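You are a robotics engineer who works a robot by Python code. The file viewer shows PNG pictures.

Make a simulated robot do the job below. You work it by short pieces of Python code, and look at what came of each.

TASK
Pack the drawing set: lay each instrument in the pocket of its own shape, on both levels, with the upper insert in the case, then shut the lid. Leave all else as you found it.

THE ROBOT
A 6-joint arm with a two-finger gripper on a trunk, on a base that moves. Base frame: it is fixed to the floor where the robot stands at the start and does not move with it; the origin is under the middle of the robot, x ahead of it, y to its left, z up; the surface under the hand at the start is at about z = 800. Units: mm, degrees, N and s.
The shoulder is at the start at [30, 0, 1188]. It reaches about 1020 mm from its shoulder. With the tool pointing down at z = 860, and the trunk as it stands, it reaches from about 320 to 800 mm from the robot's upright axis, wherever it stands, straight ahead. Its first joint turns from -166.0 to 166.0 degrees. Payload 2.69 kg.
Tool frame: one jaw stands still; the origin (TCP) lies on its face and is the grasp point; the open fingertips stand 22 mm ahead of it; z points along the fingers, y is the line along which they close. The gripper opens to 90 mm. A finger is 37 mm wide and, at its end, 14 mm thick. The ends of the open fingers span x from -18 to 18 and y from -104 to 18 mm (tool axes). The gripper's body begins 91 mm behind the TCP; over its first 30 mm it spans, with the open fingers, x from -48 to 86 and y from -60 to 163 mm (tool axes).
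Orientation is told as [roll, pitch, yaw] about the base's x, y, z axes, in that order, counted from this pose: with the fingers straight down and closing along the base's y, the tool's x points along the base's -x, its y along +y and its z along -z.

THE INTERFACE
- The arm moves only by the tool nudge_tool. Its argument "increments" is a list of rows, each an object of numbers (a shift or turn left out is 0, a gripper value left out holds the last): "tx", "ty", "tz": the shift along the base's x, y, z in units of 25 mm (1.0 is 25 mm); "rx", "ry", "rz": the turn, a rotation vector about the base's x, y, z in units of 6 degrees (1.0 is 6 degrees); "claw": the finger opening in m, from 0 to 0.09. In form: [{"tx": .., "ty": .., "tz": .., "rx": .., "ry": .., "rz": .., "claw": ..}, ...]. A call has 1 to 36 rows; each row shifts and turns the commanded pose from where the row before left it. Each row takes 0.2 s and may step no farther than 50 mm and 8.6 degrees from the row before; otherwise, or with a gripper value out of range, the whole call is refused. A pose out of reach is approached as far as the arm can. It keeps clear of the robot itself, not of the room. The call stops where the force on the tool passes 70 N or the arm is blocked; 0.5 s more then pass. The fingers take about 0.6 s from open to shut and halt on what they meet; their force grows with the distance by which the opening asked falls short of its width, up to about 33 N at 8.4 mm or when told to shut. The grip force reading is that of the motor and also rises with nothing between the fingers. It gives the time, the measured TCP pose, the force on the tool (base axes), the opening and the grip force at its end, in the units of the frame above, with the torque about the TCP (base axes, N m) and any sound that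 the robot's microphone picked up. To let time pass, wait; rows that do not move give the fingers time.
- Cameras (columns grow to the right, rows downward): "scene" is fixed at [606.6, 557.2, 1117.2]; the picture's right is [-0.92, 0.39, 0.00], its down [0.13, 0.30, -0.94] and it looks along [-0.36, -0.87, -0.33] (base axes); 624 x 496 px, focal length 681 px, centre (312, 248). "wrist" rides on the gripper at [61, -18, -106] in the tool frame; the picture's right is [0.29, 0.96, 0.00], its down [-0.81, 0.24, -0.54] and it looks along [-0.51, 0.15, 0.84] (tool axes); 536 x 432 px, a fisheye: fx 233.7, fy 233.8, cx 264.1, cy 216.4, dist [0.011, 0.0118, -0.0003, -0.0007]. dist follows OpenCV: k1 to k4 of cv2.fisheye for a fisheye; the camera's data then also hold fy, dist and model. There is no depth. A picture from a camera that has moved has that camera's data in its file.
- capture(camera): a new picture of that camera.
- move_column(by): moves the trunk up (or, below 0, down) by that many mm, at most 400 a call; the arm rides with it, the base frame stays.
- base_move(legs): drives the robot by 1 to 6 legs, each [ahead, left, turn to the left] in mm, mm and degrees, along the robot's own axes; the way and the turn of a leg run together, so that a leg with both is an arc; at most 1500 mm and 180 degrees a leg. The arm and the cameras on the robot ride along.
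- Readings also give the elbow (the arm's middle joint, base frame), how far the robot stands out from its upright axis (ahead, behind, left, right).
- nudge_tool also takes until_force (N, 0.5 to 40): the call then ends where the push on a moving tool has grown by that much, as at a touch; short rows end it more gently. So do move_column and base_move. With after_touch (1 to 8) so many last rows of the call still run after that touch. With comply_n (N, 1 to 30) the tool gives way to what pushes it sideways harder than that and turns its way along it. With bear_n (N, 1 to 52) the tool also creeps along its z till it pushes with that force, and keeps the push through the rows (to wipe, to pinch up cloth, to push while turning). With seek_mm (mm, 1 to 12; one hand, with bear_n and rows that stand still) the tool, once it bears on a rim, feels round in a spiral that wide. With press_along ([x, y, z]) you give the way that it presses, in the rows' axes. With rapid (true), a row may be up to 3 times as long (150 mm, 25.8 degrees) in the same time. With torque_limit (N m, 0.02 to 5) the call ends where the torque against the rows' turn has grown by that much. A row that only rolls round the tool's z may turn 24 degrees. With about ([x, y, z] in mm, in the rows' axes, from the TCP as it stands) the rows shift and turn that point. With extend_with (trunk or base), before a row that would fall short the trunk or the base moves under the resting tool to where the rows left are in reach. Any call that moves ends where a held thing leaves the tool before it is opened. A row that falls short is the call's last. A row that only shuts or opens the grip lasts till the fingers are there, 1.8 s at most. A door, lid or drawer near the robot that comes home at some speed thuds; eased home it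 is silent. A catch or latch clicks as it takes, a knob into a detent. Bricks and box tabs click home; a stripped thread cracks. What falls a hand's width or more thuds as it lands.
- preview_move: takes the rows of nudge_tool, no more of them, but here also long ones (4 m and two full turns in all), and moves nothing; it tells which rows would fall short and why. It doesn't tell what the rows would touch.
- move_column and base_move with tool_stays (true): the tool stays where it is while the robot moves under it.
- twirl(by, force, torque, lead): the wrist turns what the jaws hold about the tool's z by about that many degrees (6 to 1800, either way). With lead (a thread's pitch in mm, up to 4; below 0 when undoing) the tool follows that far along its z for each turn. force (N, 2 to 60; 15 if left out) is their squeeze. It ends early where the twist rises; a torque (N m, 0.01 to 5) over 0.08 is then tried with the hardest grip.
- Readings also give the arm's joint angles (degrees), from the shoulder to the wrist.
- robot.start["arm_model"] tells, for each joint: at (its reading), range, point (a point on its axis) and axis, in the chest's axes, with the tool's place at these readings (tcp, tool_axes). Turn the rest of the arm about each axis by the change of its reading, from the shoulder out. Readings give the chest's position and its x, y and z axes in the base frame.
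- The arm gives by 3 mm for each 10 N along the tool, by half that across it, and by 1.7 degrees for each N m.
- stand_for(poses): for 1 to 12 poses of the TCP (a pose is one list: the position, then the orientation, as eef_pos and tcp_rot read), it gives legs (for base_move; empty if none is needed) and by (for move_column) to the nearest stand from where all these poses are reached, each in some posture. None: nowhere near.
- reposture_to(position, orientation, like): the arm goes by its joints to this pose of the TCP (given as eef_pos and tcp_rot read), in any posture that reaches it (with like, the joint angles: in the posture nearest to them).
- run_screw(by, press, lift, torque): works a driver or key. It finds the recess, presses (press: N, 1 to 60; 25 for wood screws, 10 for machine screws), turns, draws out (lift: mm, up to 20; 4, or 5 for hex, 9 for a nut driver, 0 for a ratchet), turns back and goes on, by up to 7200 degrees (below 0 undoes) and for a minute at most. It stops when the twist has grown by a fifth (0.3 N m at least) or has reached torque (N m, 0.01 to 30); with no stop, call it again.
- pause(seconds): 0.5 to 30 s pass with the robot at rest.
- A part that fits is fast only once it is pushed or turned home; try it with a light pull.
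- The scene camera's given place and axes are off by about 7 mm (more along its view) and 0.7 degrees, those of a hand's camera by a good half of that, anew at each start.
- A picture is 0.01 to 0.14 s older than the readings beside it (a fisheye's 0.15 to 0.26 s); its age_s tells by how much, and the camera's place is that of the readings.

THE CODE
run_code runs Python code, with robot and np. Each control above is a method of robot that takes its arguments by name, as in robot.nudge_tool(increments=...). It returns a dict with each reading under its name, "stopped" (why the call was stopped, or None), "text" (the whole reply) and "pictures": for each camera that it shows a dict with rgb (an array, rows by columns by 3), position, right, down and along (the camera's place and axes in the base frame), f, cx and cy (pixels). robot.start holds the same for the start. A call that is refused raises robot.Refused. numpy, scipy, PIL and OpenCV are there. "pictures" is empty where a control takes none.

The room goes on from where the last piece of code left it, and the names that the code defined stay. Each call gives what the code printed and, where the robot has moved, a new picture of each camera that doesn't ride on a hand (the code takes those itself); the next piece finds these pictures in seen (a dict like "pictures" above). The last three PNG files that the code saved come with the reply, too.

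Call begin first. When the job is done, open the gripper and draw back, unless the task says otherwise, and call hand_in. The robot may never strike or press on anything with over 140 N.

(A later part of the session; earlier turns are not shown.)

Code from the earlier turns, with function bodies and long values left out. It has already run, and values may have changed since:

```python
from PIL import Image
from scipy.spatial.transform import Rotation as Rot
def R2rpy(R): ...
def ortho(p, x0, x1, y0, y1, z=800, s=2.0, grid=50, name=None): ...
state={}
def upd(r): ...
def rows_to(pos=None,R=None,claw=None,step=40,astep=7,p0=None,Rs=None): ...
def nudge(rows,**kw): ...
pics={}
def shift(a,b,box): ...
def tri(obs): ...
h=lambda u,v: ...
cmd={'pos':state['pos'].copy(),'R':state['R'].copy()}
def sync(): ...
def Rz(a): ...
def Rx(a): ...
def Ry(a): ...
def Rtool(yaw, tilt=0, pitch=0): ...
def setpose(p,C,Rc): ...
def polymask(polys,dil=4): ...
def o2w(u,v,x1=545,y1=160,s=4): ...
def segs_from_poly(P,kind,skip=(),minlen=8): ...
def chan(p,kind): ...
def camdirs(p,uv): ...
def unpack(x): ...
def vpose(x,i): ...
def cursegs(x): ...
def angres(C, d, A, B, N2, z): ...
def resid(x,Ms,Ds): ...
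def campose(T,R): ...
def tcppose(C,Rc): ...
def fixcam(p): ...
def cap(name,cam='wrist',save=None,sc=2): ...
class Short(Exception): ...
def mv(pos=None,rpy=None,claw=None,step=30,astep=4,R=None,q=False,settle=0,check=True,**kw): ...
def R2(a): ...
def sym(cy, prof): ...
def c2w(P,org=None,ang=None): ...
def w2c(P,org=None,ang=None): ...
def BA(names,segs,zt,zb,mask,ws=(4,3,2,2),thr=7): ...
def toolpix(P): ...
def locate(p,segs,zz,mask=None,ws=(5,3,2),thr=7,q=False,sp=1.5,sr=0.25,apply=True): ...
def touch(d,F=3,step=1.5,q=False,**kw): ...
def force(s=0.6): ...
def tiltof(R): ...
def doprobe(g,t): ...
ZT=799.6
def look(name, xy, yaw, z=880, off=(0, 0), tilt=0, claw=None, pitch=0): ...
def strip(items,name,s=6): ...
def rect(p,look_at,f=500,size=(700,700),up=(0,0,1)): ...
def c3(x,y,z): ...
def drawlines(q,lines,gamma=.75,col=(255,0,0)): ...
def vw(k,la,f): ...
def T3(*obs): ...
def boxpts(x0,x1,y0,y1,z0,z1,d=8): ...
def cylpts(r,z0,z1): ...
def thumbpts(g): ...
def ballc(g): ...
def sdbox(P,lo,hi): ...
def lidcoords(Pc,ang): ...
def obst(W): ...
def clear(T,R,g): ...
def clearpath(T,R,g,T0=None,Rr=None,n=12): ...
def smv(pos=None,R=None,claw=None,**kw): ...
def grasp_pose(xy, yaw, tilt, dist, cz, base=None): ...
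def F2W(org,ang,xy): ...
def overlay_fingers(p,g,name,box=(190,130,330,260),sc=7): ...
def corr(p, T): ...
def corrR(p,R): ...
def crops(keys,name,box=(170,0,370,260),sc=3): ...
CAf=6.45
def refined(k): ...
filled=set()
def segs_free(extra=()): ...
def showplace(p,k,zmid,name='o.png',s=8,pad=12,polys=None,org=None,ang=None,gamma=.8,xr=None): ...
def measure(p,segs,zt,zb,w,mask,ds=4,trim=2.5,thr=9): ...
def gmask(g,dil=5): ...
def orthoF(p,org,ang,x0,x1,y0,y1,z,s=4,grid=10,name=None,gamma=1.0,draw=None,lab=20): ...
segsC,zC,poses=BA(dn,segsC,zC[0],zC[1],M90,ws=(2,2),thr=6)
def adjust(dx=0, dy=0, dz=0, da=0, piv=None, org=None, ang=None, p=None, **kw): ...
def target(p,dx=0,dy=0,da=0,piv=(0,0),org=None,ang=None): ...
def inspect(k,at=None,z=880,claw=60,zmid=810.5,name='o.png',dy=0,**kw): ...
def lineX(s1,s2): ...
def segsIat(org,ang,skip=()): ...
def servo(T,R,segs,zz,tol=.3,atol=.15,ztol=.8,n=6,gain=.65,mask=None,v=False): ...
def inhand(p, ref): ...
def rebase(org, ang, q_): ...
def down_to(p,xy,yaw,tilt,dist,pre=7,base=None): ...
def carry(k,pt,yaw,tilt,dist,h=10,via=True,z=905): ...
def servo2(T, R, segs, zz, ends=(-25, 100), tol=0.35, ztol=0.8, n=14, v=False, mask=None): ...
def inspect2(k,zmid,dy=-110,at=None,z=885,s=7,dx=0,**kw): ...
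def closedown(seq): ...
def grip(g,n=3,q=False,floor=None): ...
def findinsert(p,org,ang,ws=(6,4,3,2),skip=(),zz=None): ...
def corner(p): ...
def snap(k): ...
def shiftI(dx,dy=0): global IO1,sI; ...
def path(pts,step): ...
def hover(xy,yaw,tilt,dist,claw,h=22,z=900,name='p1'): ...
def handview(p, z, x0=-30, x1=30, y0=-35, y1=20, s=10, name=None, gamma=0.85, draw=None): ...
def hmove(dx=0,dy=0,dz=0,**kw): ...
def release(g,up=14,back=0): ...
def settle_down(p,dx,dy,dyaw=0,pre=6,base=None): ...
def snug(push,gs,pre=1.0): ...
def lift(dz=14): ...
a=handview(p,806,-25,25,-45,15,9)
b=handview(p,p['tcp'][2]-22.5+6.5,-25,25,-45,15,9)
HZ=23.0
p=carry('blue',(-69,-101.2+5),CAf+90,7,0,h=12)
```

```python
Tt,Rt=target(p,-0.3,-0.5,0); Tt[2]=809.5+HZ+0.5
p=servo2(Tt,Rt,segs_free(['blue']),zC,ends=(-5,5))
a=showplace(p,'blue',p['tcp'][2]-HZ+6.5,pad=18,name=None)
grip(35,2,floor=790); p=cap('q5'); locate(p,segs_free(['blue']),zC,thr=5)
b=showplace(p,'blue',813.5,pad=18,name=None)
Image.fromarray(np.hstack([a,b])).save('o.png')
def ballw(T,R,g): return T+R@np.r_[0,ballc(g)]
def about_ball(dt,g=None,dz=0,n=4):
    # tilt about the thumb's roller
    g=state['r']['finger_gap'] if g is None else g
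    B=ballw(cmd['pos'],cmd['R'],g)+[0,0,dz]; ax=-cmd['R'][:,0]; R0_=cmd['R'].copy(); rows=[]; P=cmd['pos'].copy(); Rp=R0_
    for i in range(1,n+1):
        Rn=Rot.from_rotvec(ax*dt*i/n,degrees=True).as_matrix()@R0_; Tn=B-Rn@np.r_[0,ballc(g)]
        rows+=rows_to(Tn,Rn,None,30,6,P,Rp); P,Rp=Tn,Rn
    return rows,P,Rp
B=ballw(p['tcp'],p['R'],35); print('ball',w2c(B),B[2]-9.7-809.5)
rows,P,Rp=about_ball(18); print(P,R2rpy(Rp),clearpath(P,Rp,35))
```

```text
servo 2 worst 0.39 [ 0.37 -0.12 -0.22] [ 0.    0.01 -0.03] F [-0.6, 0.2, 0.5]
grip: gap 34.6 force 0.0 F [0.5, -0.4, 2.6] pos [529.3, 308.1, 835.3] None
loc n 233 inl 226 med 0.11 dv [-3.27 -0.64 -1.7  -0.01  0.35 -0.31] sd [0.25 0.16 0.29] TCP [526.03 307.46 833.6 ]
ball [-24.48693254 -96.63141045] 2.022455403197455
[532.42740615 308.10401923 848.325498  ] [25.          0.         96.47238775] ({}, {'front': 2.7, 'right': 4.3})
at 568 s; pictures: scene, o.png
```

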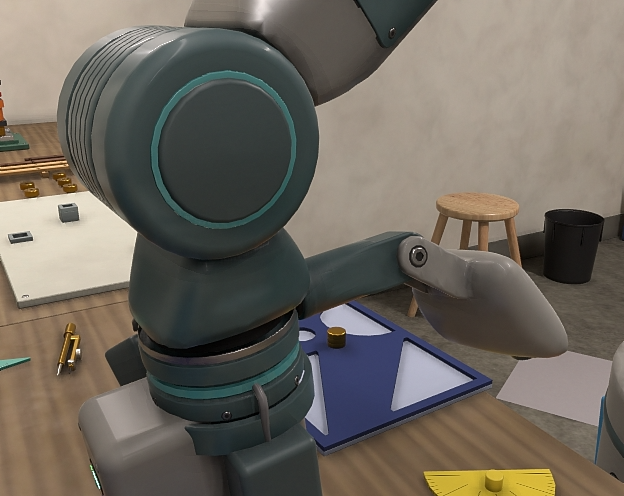

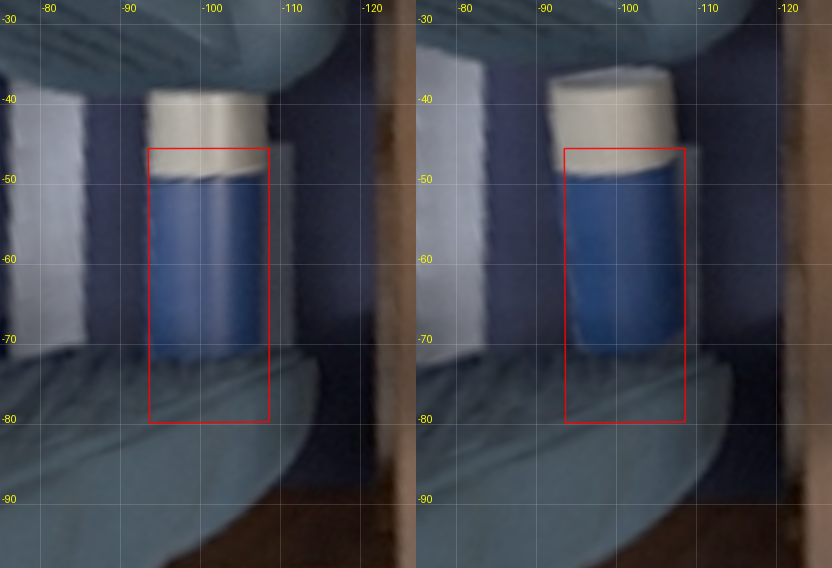

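```python
rows,P,Rp=about_ball(18,n=6)
r=nudge(rows+[dict(),dict()]); 
if r['stopped']: sync(); print(r['text'])
else: cmd['pos']=P; cmd['R']=Rp
ims=[]
for g in (None,30,26):
    if g: grip(g,2)
    p=cap('q6'); locate(p,segs_free(['blue']),zC,thr=5,q=True)
    B=ballw(p['tcp'],p['R'],state['r']['finger_gap']); print('ball',w2c(B),B[2]-9.7-809.5,state['r']['ft_force'])
    ims.append(showplace(p,'blue',813,pad=14,name=None))
Image.fromarray(np.hstack(ims)).save('o.png')
```

```text
ball [-25.82930385 -95.69182959] 1.3667899178587959 [-0.2, -0.6, -0.5]
grip: gap 29.8 force 0.1 F [0.3, 0.9, 0.3] pos [531.7, 309.5, 846.3] None
ball [-30.4199421  -96.05101649] 2.6109267446215654 [0.3, 0.9, 0.3]
grip: gap 26.1 force 0.0 F [0.2, -0.5, 0.6] pos [531.6, 309.6, 848.4] None
ball [-34.27228193 -95.73038617] 6.367610252193799 [0.2, -0.5, 0.6]
at 572 s; pictures: scene, o.png
```

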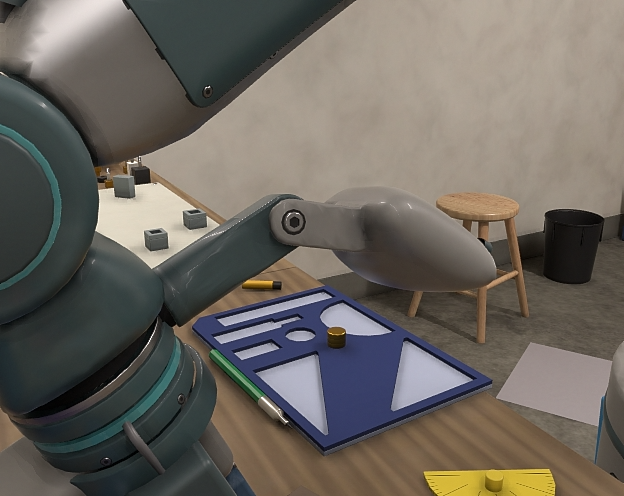

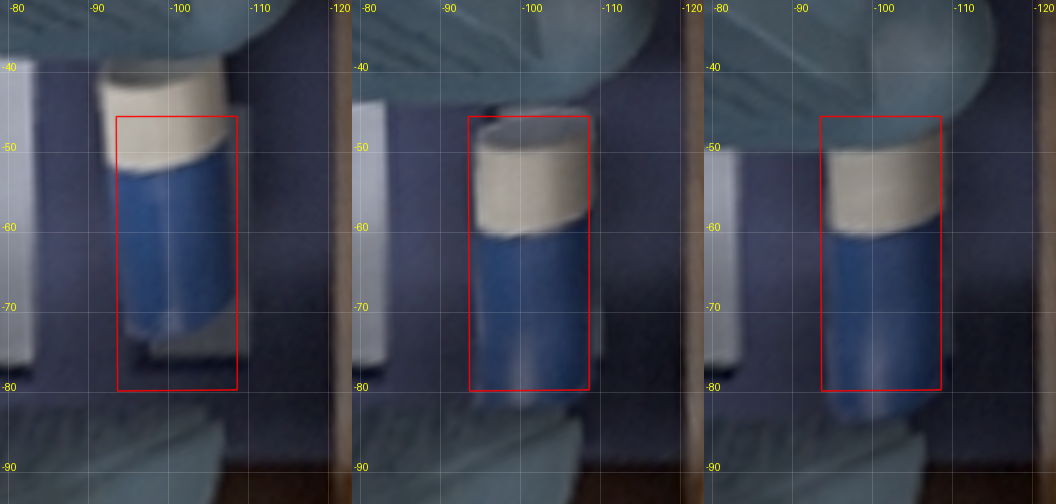

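```python
hmove(dz=15,dy=-3); mv(cmd['pos']+[0,0,35],q=True)
inspect2('blue',812,dy=-90)
```

```text
loc n 404 inl 397 med 0.07 dv [-2.25 -1.61 -1.56 -0.03  0.19 -0.4 ] sd [0.17 0.09 0.14] TCP [574.35 327.49 881.84]
loc n 422 inl 414 med 0.07 dv [-1.92 -2.71 -0.08 -0.08  0.05 -0.24] sd [0.25 0.12 0.49] TCP [582.48 236.09 881.82]
cam slope [ 0.1 -0. ]
cam slope [0.11 0.52]
at 581 s; pictures: scene, o.png
```

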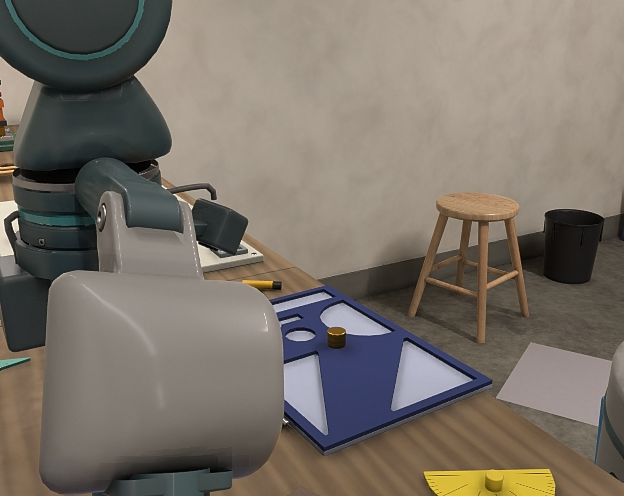

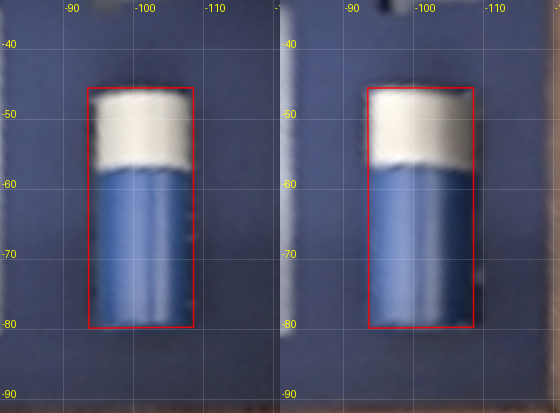

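```python
filled.add('blue')
mv([520,260,930],Rtool(CAf),claw=30,q=True)
r=upd(robot.base_move(legs=[[-30,-45,0]])); sync(); print(r['text'])
smv([480,540,930],Rtool(20),settle=2)
p=cap('L1',save='w.png')
ortho(p,200,760,430,740,803,2.2,name='o.png')
```

```text
Traceback (most recent call last):
  File "code92", line 2, in <module>
    mv([520,260,930],Rtool(CAf),claw=30,q=True)
    ~~^^^^^^^^^^^^^^^^^^^^^^^^^^^^^^^^^^^^^^^^^
  File "code19", line 21, in mv
    rows=rows_to(pos,R,claw,step,astep,cmd['pos'],cmd['R'])
  File "code3", line 17, in rows_to
    row={k:float(v) for k,v in row.items()}
           ~~~~~^^^
TypeError: only length-1 arrays can be converted to Python scalars
at 581 s; pictures: none, as the robot has not moved
```

```python
mv([520,260,930],R=Rtool(CAf),claw=30,q=True)
r=upd(robot.base_move(legs=[[-30,-45,0]])); sync(); print(r['text'])
smv([480,540,930],Rtool(20),settle=2)
p=cap('L1',save='w.png')
ortho(p,200,760,430,740,803,2.2,name='o.png')
```

```text
t: 582.8
eef_pos: [487.9, 217.2, 927.2]
tcp_rot: [0.0, 0.1, 6.3]
ft_force: [1.4, 0.5, 0.0]
torque: [0.03, 0.01, -0.04]
finger_gap: 30.0
grasp_force: 0.1
joint angles: [-4.1, 19.3, 0.0, 100.1, 0.0, 60.7, -2.3]
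elbow: [138.2, 192.5, 1317.7]
trunk travel left (down, up): [-15.0, 525.0]
robot x, y, heading: [-59.5, 180.5, -0.2]
stands out: [597.0, 270.0, 270.0, 270.0]
chest position: [-58.1, 180.7, 946.3]
chest axes: [[1.0, -0.0015, -0.0026], [0.0015, 1.0, -0.0001], [0.0026, 0.0001, 1.0]]
t 585.7 pos [474.7, 538.4, 928.7] rot [-0.1, 0.2, 20.2] err [-5.3 -1.6 -1.3] [-0.2  0.2  0.2] F [-0.3, -0.6, -0.1] gap 30.0 grip 0.0 J [-0.1, 69.0, 15.2] stopped None
at 586 s; pictures: scene, w.png, o.png
```

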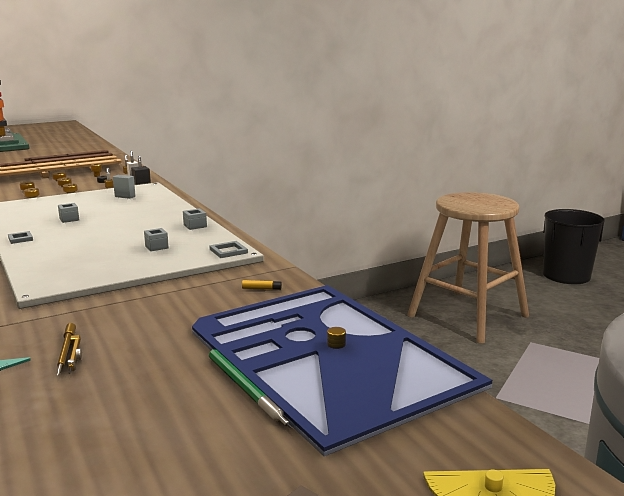

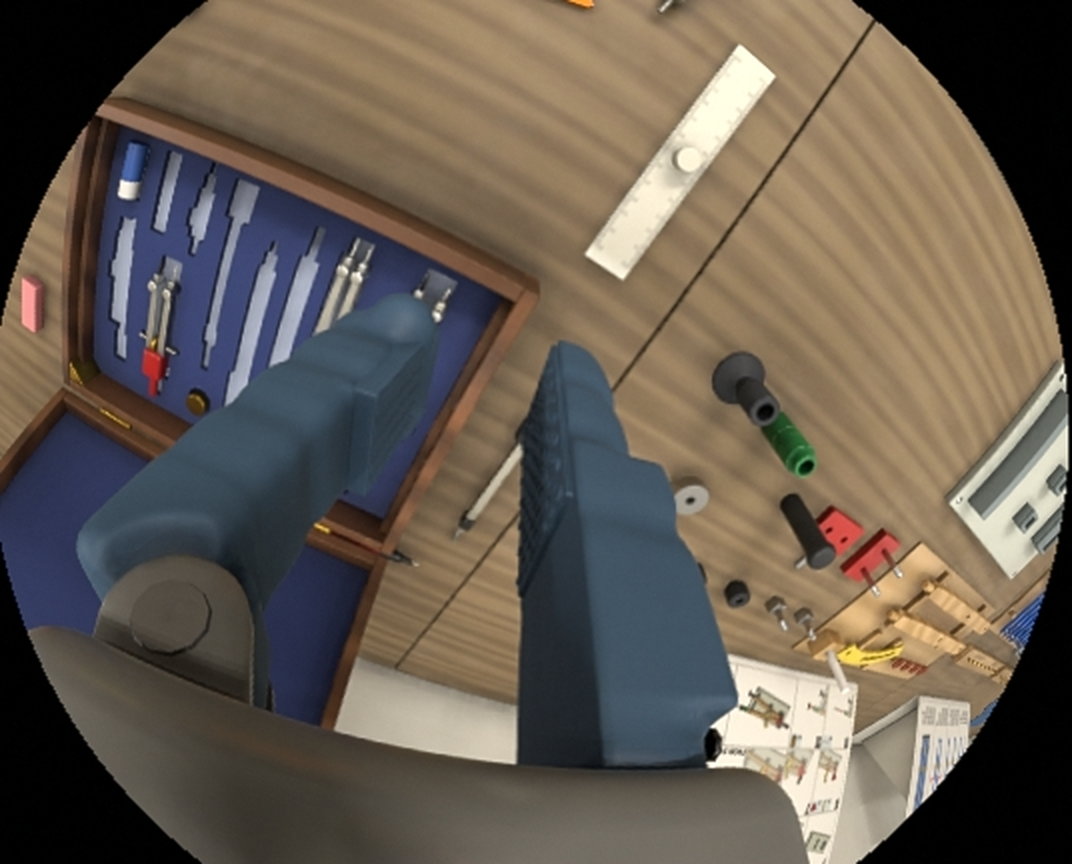

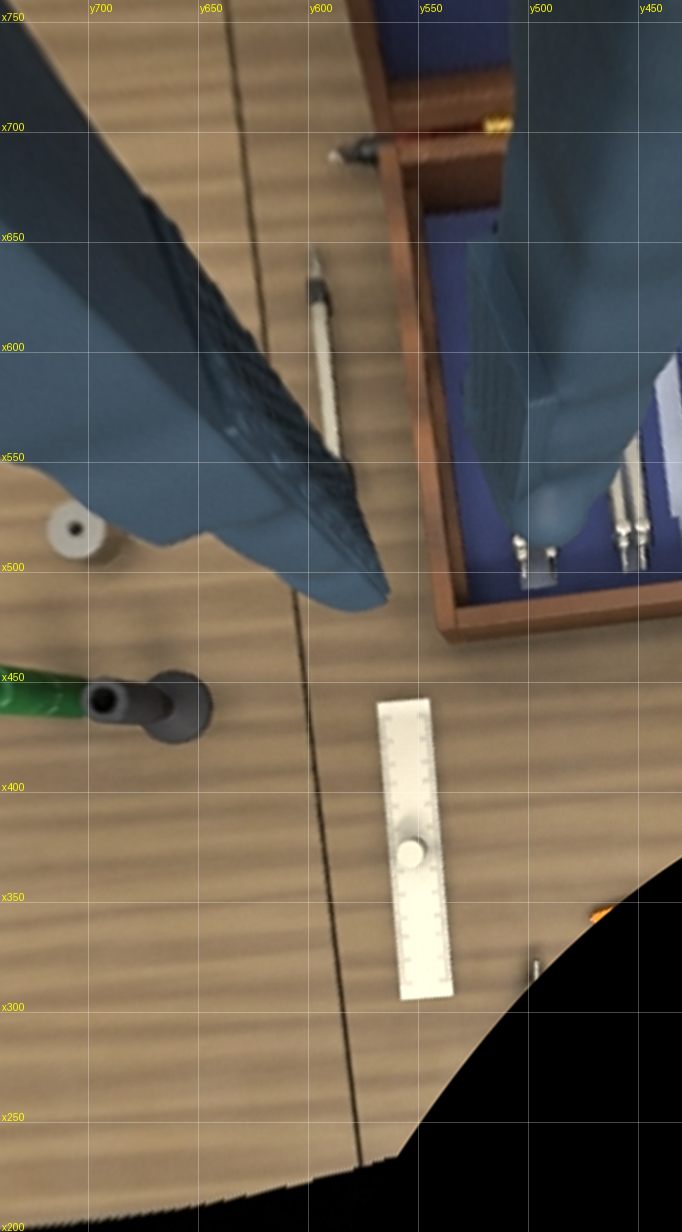

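```python
q_=dict(p); locate(q_,segs_free([]),zC,thr=5,ws=(8,5,3,2),sp=4,sr=.5)
smv([500,560,930],Rtool(100),q=True); smv([520,575,925],Rtool(185,14),q=True)
p=hover((540,589),185,14,12,26,h=38,z=900)
q_=dict(p); locate(q_,segs_free([]),zC,thr=5,ws=(8,5,3,2),sp=4,sr=.5)
handview(p,804,-120,35,-45,35,6,name='hv.png')
```

```text
loc n 347 inl 343 med 0.08 dv [ 1.45  3.34 -0.71 -0.28 -0.01 -0.6 ] sd [0.43 0.23 0.88] TCP [476.15 541.74 927.99]
t 598.1 pos [542.7, 585.6, 859.0] rot [14.2, -0.2, -174.9] err [2.1 3.3 0.1] [-0.2  0.2  0.1] F [0.4, -0.2, 0.6] gap 25.9 grip 0.1 J [-11.7, 83.8, -143.8] stopped None 
loc n 327 inl 243 med 0.18 dv [ 8.39 -3.48 -9.63 -1.2   1.77 -3.07] sd [0.49 0.52 0.85] TCP [551.09 582.12 849.37]
at 598 s; pictures: scene, w.png, hv.png
```

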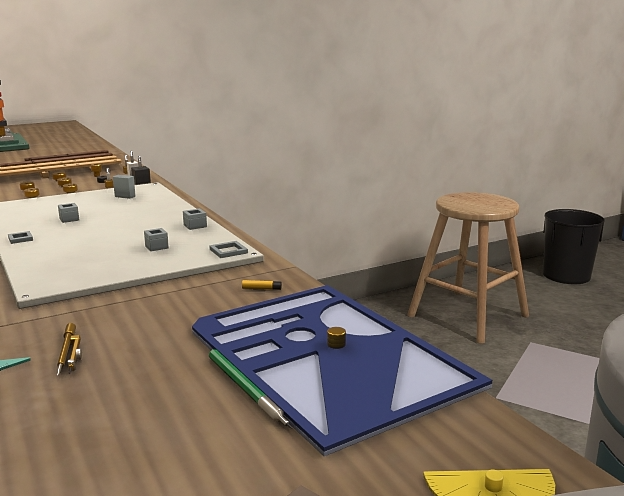

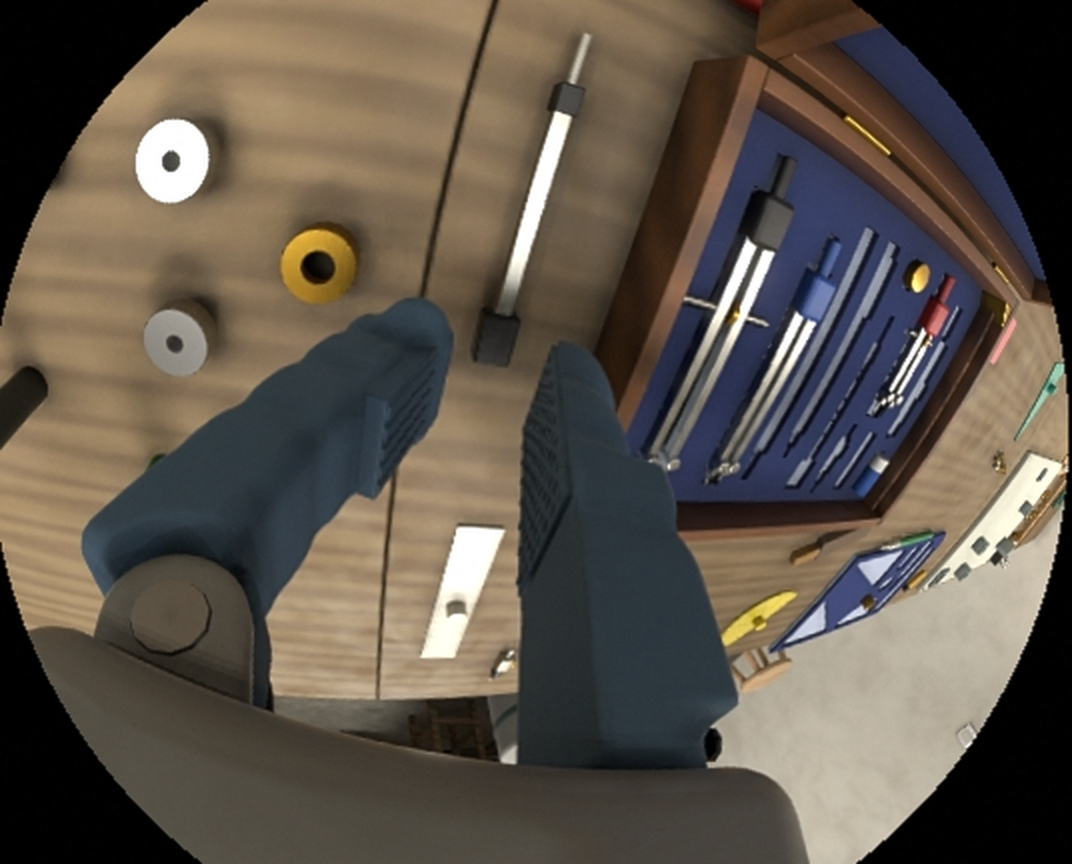

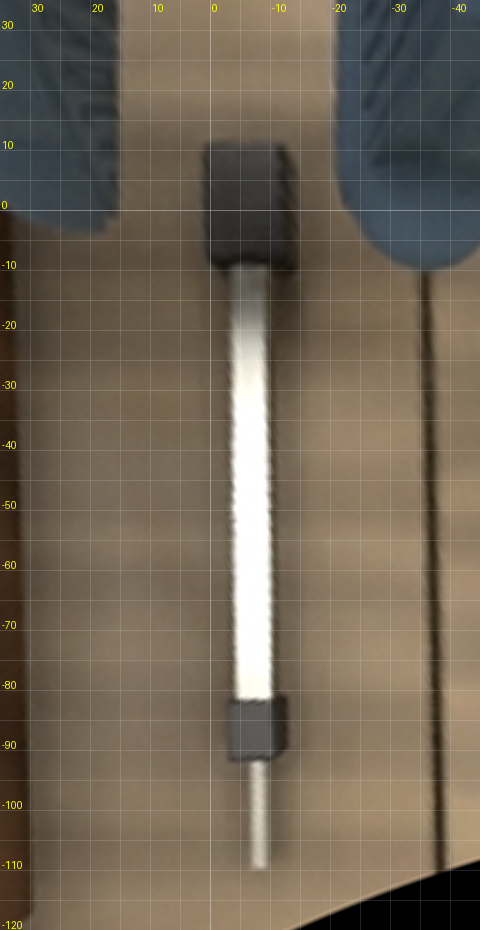

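```python
mv(cmd['pos'],R=Rtool(185,15),q=True,settle=1); p=cap('p1')
p=settle_down(p,-4.5,4.5,0.8)
a=handview(p,804,-115,25,-30,15,6)
Image.fromarray(a).save('hv.png'); print(p['tcp'])
```

```text
touch [545.0, 579.1, 825.8] [14.8, -0.1, -174.3] F [-1.4, -0.3, 1.3] gap 25.9 stopped stopped in row 4: the force on the tool 
[545.  579.1 825.8]
at 602 s; pictures: scene, hv.png
```

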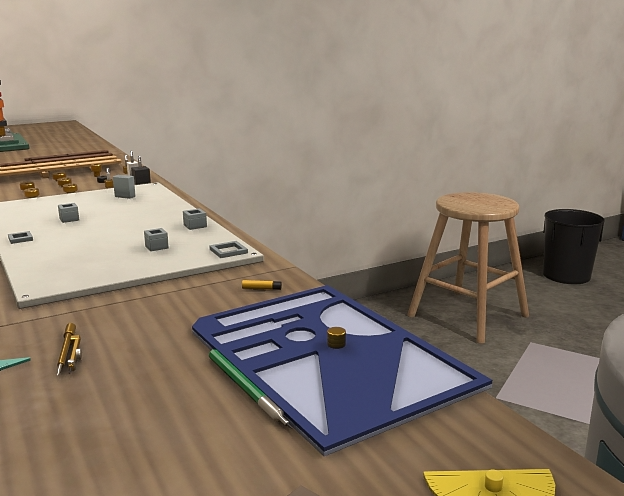

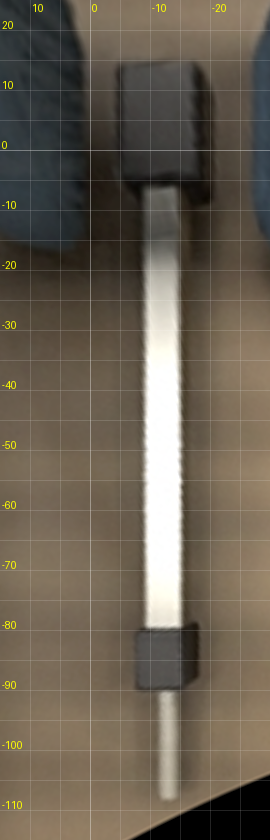

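```python
hmove(dz=1); hmove(dy=-2.5); grip(18,2); touch([0,0,-8],3,1.2)
p=cap('p2'); a=handview(p,804,-115,25,-30,15,6)
p=snug(1.5,[13,5],pre=0.6); b=handview(p,804,-115,25,-30,15,6); print(p['tcp'])
HZ=p['tcp'][2]-ZT
p=lift(12); c=handview(p,p['tcp'][2]-21.5+4.4,-115,25,-30,15,6)
Image.fromarray(np.hstack([a,b,c])).save('hv.png'); print(p['tcp'])
```

```text
grip: gap 18.2 force 0.0 F [0.0, 0.6, -0.2] pos [546.0, 582.2, 825.3] None
touch [545.0, 581.2, 821.0] [14.9, -0.1, -174.4] F [-0.9, 0.8, 1.2] gap 18.2 stopped stopped in row 6: the force on the tool 
grip: gap 13.4 force 1.0 F [0.6, -1.6, 2.8] pos [546.5, 583.3, 822.3] None
grip: gap 11.7 force 30.7 F [-0.2, -1.4, 2.2] pos [546.3, 583.8, 822.3] None
[546.3 583.8 822.3]
lifted: gap 11.7 grip 30.3
[544.4 583.4 832.8]
at 611 s; pictures: scene, hv.png
```

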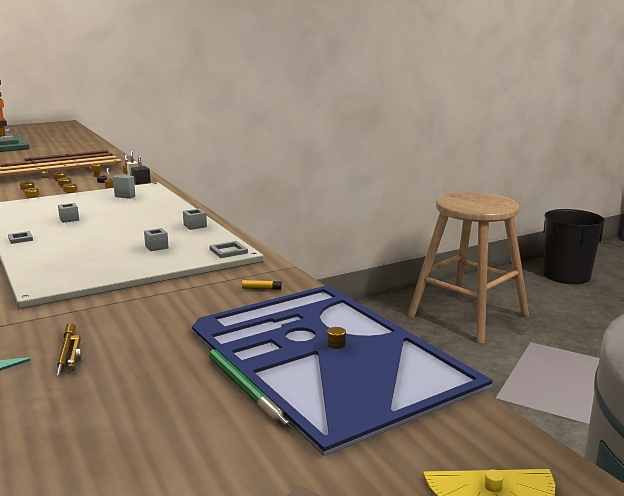

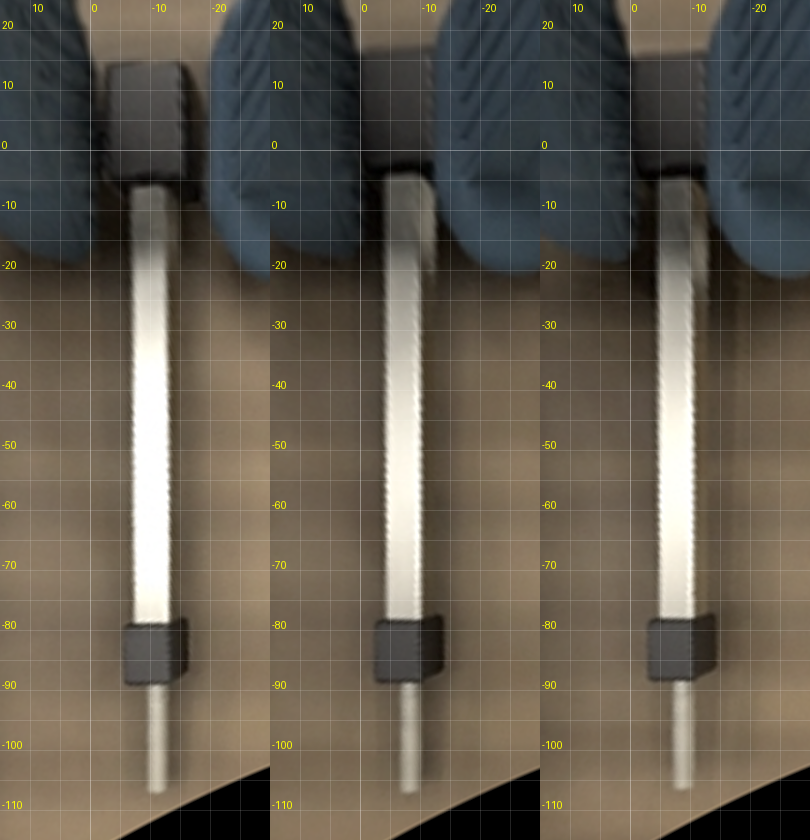

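```python
HZ=21.5
def carry2(k,pt,yaw,tilt,dist,h=10,z=905,pitch=0):
    T,R=grasp_pose(c2w(pt),yaw,tilt,dist,h,base=809.5)
    mv(np.r_[cmd['pos'][:2],max(z,cmd['pos'][2])],q=True,step=15)
    smv(np.r_[T[:2],z],R,q=True,step=20)
    mv(np.r_[T[:2],T[2]+32],q=True,step=15,settle=2)
    p=cap('q0'); locate(p,segs_free([k]),zC,thr=5,ws=(8,5,3,2),sp=4,sr=.5)
    print(clearpath(T,R,state['r']['finger_gap'],T0=p['tcp'],Rr=p['R']))
    return p,T,R
p,T,R=carry2('ext',(-63,-21.2),CAf+180,15,7.5,h=10)
showplace(p,'ext',p['tcp'][2]-HZ+4.5,s=6,pad=14)
print(w2c(p['tcp']+22*p['R'][:,2]),state['r']['finger_gap'],p['J'])
```

```text
loc n 268 inl 262 med 0.07 dv [-1.7  -0.23 -2.31  0.13  0.08 -0.32] sd [0.22 0.18 0.21] TCP [520.1  382.27 872.29]
({}, {'front': 4.0})
[-65.8183868  -27.29487944] 11.7 [-25.8, 34.0, 0.0, 86.4, -15.5, 65.6, -153.3]
at 616 s; pictures: scene, o.png
```

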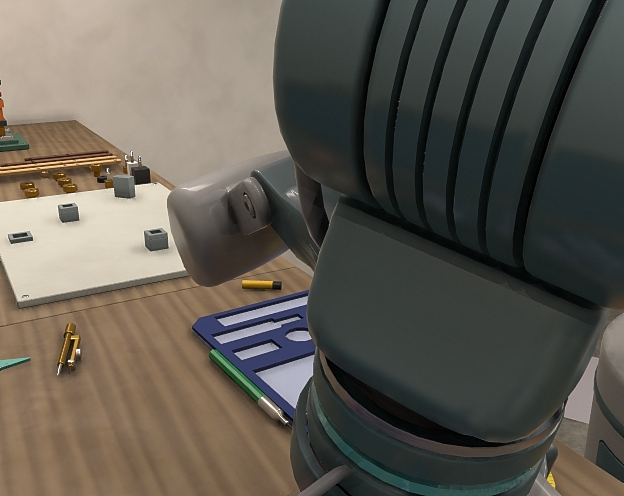

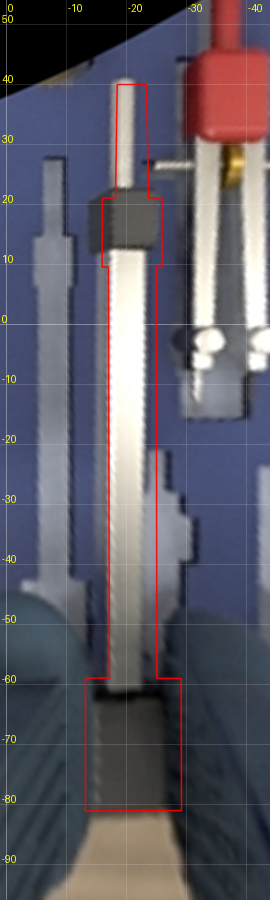

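```python
Tt,Rt=target(p,-0.3,-1.5,-0.2,piv=(-66,-21))
T1=Tt.copy(); T1[2]=809.5+HZ+16
p1=servo2(T1,Rt,segs_free(['ext']),zC,ends=(-15,100),tol=.5,n=5)
r=touch([0,0,-13],3,2)
Tt[2]=809.5+HZ+1.0
p=servo2(Tt,Rt,segs_free(['ext']),zC,ends=(-15,100))
showplace(p,'ext',p['tcp'][2]-HZ+4.5,s=7,pad=12)
print(w2c(p['tcp']+22*p['R'][:,2]),state['r']['finger_gap'])
```

```text
Traceback (most recent call last):
  File "code98", line 3, in <module>
    p1=servo2(T1,Rt,segs_free(['ext']),zC,ends=(-15,100),tol=.5,n=5)
  File "code47", line 11, in servo2
    if np.linalg.norm(e)>14: raise Short('far off %s'%e)
                             ^^^^^^^^^^^^^^^^^^^^^^^^^^^
Short: far off [ -0.10954016  -1.54764738 -25.24977582]
at 616 s; pictures: none, as the robot has not moved
```

```python
mv(corr(p,T1+[1,0,0]),R=corrR(p,Rt),q=True,step=8,settle=2)
p1=servo2(T1,Rt,segs_free(['ext']),zC,ends=(-15,100),tol=.5,n=5)
r=touch([0,0,-13],3,2)
Tt[2]=809.5+HZ+1.0
p=servo2(Tt,Rt,segs_free(['ext']),zC,ends=(-15,100))
showplace(p,'ext',p['tcp'][2]-HZ+4.5,s=7,pad=12)
print(w2c(p['tcp']+22*p['R'][:,2]),state['r']['finger_gap'])
```

```text
servo 2 worst 0.32 [-0.13  0.25 -0.61] [-0.03  0.03 -0.18] F [0.3, 0.9, -0.7]
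touch [521.2, 379.7, 834.7] [15.0, -0.2, -173.9] F [-0.2, -0.6, -0.1] gap 11.7 stopped 
  servo 5 worst 0.43 [-0.01 -0.3   0.1 ] [ 0.31  0.3  -0.12] F [0.2, -2.0, 5.1]
[-65.98217016 -28.62059194] 11.7
at 624 s; pictures: scene, o.png
```

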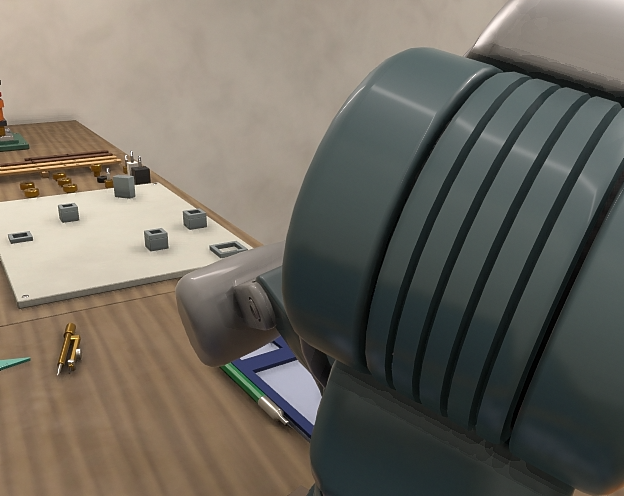

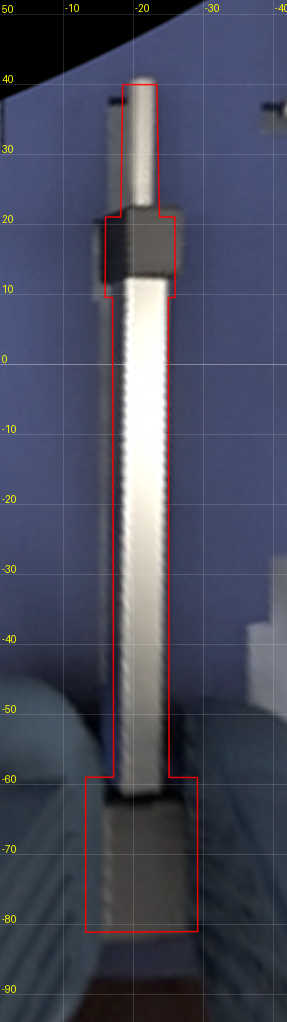

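```python
Tt,Rt=target(p,-0.8,0,0); Tt[2]+=0.8
hmove(dz=1.2)
p=servo2(Tt,Rt,segs_free(['ext']),zC,ends=(-15,100),n=8)
print(force())
release(16)
inspect2('ext',810,dy=-90)
```

```text
servo 2 worst 0.34 [-0.35  0.19  0.27] [-0.09 -0.15 -0.02] F [-0.9, -0.3, -0.1]
(array([-0.6, -0.9,  0.1]), array([-0.02,  0.01, -0.01]))
grip: gap 15.8 force 0.1 F [-0.3, 0.6, -0.6] pos [521.0, 380.0, 834.2] None
loc n 287 inl 282 med 0.08 dv [-2.26 -0.77 -0.72  0.04 -0.01 -0.38] sd [0.22 0.14 0.11] TCP [610.24 411.13 885.38]
loc n 371 inl 362 med 0.06 dv [-2.31 -0.87  0.08 -0.08 -0.08 -0.39] sd [0.19 0.1  0.2 ] TCP [618.69 321.53 885.58]
cam slope [0.13 0.  ]
cam slope [0.14 0.5 ]
at 641 s; pictures: scene, o.png
```

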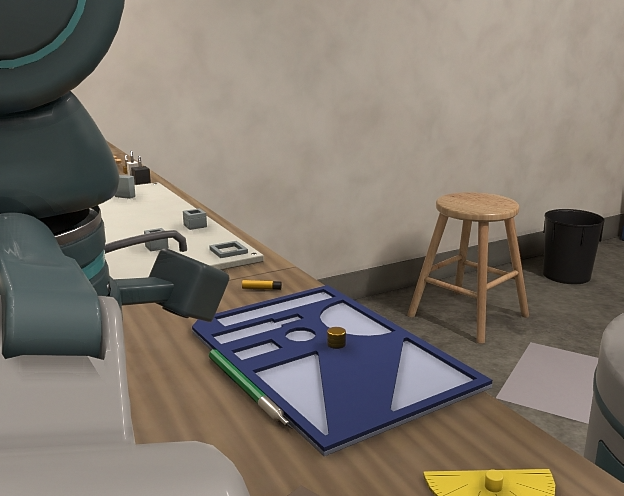

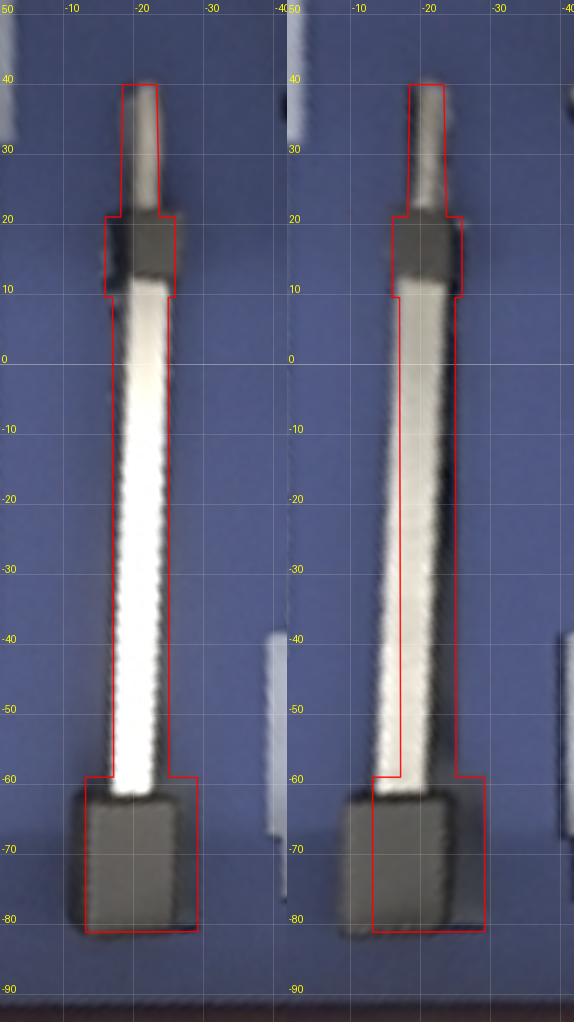

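```python
def goto_case(k,pt,yaw,tilt,h,claw,pitch=0,tol=.4,segs=None,zz=None,org=None,ang=None,base=809.5,pre=14):
    # fixed finger's tip corner to case point pt, h above the base level, by sight
    segs=segs_free([k] if k else []) if segs is None else segs; zz=zC if zz is None else zz
    R=Rtool(yaw,tilt,pitch); T=np.r_[c2w(pt,org,ang),base+h]-22*R[:,2]
    zt=max(cmd['pos'][2],T[2]+45)
    mv(np.r_[cmd['pos'][:2],zt],q=True,step=15); smv(np.r_[T[:2],zt],R,claw=claw,q=True)
    mv(T+[0,0,32],q=True,step=15,settle=2)
    p=cap('g0'); locate(p,segs,zz,thr=5,ws=(8,5,3,2),sp=4,sr=.5,q=True)
    mv(corr(p,T+[0,0,pre]),R=corrR(p,R),q=True,step=8,settle=2)
    p=servo2(T+[0,0,pre],R,segs,zz,ends=(-18,18),tol=tol+.2,n=4)
    return p,T,R
p,T,R=goto_case('ext',(-63,-8.0),CAf,0,1.5,30)
r=touch([0,0,-14],3,2)
p=cap('n1'); locate(p,segs_free(['ext']),zC,thr=5); c=p['tcp']+22*p['R'][:,2]; print(w2c(c),c[2]-809.5)
showplace(p,'ext',812,s=7,pad=14)
```

```text
servo 3 worst 0.68 [ 0.1  -0.55 -0.41] [-0.23 -0.11  0.17] F [0.9, -0.3, -0.4]
touch [522.6, 397.5, 834.6] [-0.7, -0.4, 6.4] F [0.5, -0.2, 0.0] gap 29.8 stopped 
loc n 72 inl 66 med 0.12 dv [-2.09 -1.61 -0.16  0.8   0.54 -0.09] sd [0.2  0.26 0.27] TCP [520.51 395.89 834.44]
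[-63.78827154  -8.10770951] 2.9449861166364144
at 648 s; pictures: scene, o.png
```

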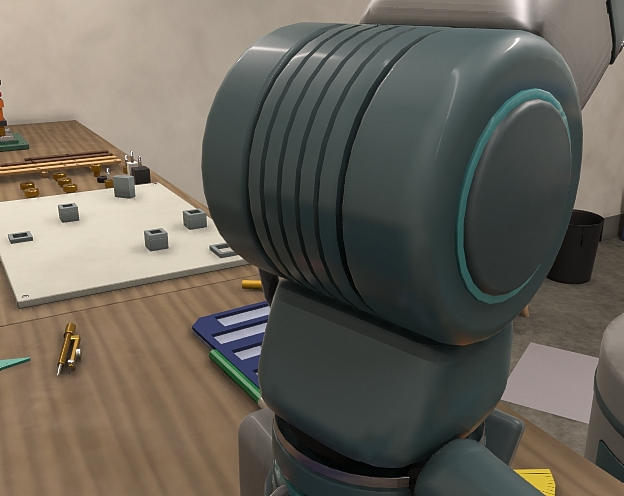

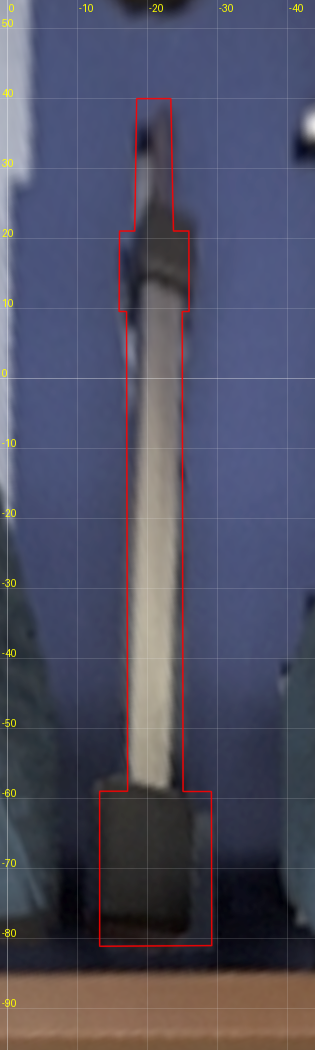

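```python
hmove(dz=-1.5); ims=[]
for d in (4.5,1.5):
    r=touch(np.r_[R2(CAf)@[0,-d],0],3,1.0); mv(cmd['pos'],settle=2,q=True,check=False)
    p=cap('n1'); locate(p,segs_free(['ext']),zC,thr=5,q=True); c=p['tcp']+22*p['R'][:,2]; print(w2c(c),c[2]-809.5)
    ims.append(showplace(p,'ext',812,s=7,pad=14,name=None))
Image.fromarray(np.hstack(ims)).save('o.png')
```

```text
touch [523.9, 396.1, 834.9] [-0.7, -0.4, 6.4] F [0.9, -0.7, 0.4] gap 29.8 stopped stopped in row 3: the force on the tool 
[-62.59157514  -8.47357042] 1.1898303083855808
touch [525.5, 395.2, 833.6] [-0.7, -0.3, 6.4] F [-0.5, 0.1, 1.6] gap 29.8 stopped stopped in row 2: the force on the tool 
[-62.26739295  -9.08801258] 1.203003635967093
at 653 s; pictures: scene, o.png
```

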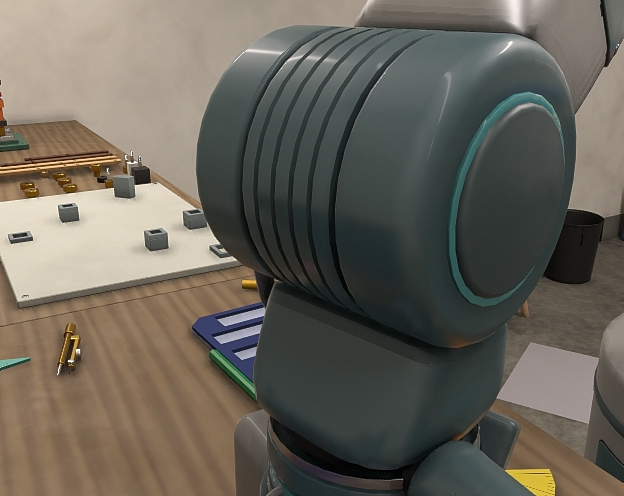

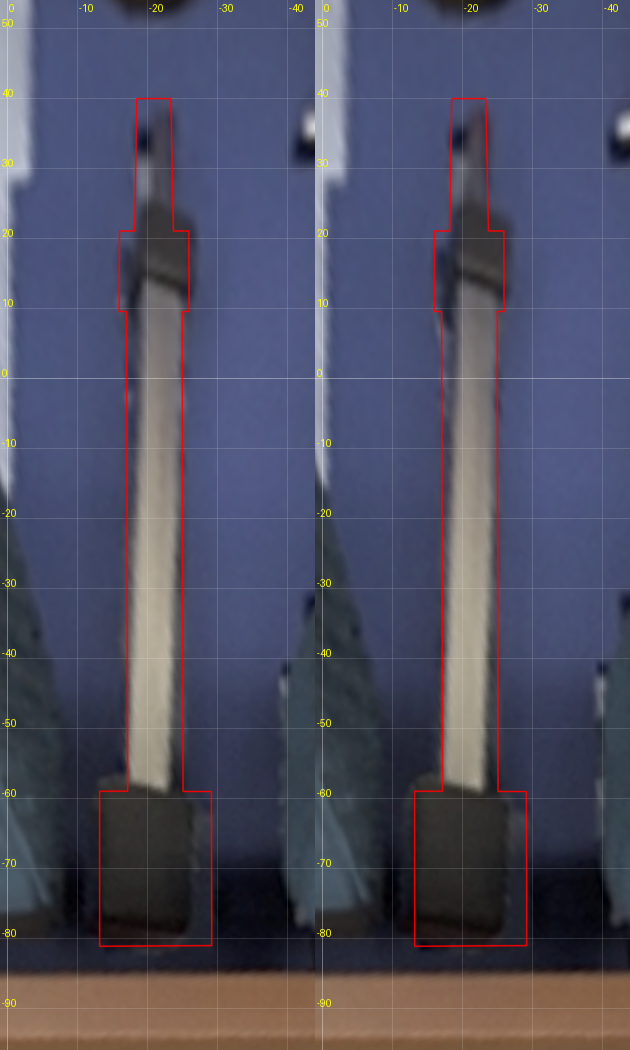

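```python
hmove(dz=1.2); ims=[]
for d in (3.5,1.5):
    hmove(dy=-d,step=1.2,settle=2)
    p=cap('n1'); locate(p,segs_free(['ext']),zC,thr=5,q=True); c=p['tcp']+22*p['R'][:,2]; print(w2c(c),c[2]-809.5,state['r']['ft_force'])
    ims.append(showplace(p,'ext',812,s=7,pad=14,name=None))
Image.fromarray(np.hstack(ims)).save('o.png')
```

```text
[-62.00834585 -13.97199699] 0.9887928382858036 [-0.1, -0.1, -0.2]
[-61.84236948 -13.83839125] 0.8882062067152674 [0.1, 0.0, 0.3]
at 655 s; pictures: scene, o.png
```

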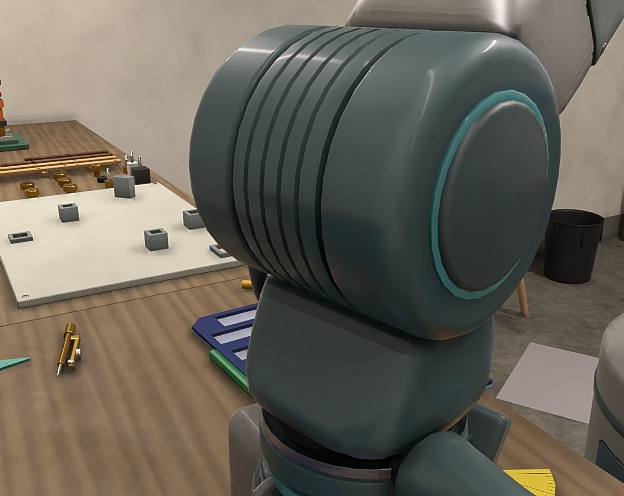

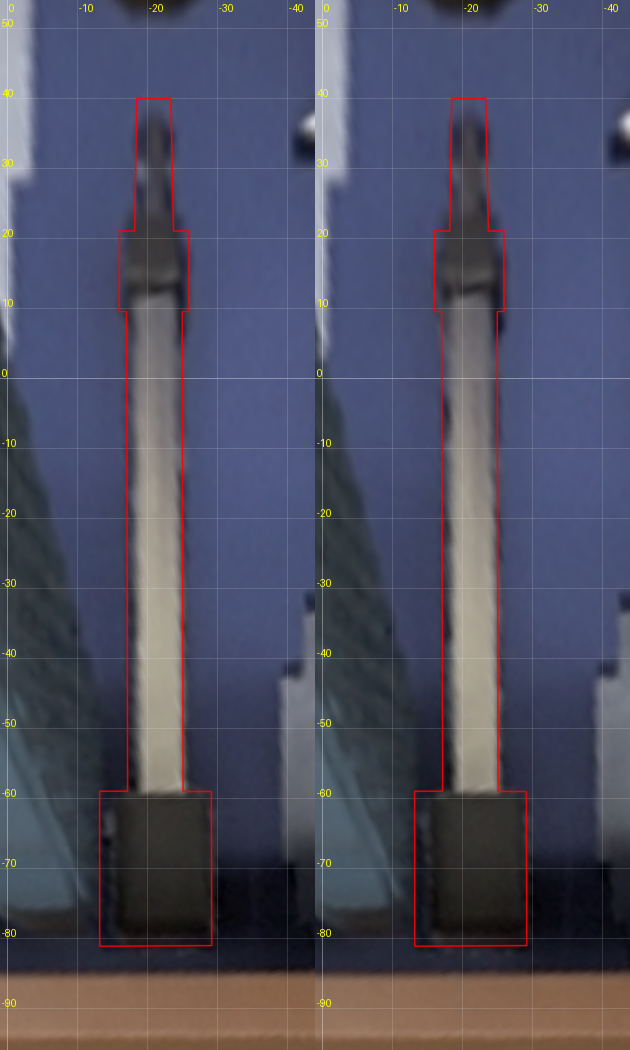

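```python
hmove(dy=2,dz=6); mv(cmd['pos']+[3,0,35],q=True)
inspect2('ext',810,dy=-90)
smv([420,480,900],Rtool(5,10),claw=30,q=True)
p=hover((298,505),5,10,22,34,h=30,z=890)
handview(p,804,-45,45,-55,15,10,name='hv.png')
```

```text
loc n 282 inl 278 med 0.08 dv [-2.14  0.23 -0.13  0.    0.08 -0.32] sd [0.22 0.15 0.12] TCP [607.56 412.63 886.87]
loc n 370 inl 365 med 0.06 dv [-0.7  -2.56 -0.32 -0.01 -0.05 -0.39] sd [0.18 0.1  0.19] TCP [618.6  321.94 886.48]
cam slope [ 0.14 -0.01]
cam slope [0.14 0.49]
t 665.3 pos [298.7, 525.6, 851.5] rot [9.8, -0.2, 5.0] err [2.3 2.5 0.2] [-0.2 -0.2 -0. ] F [-1.0, -0.7, -0.5] gap 34.2 grip 0.1 J [12.2, 39.3, 28.5] stopped None
at 665 s; pictures: scene, o.png, w.png, hv.png
```

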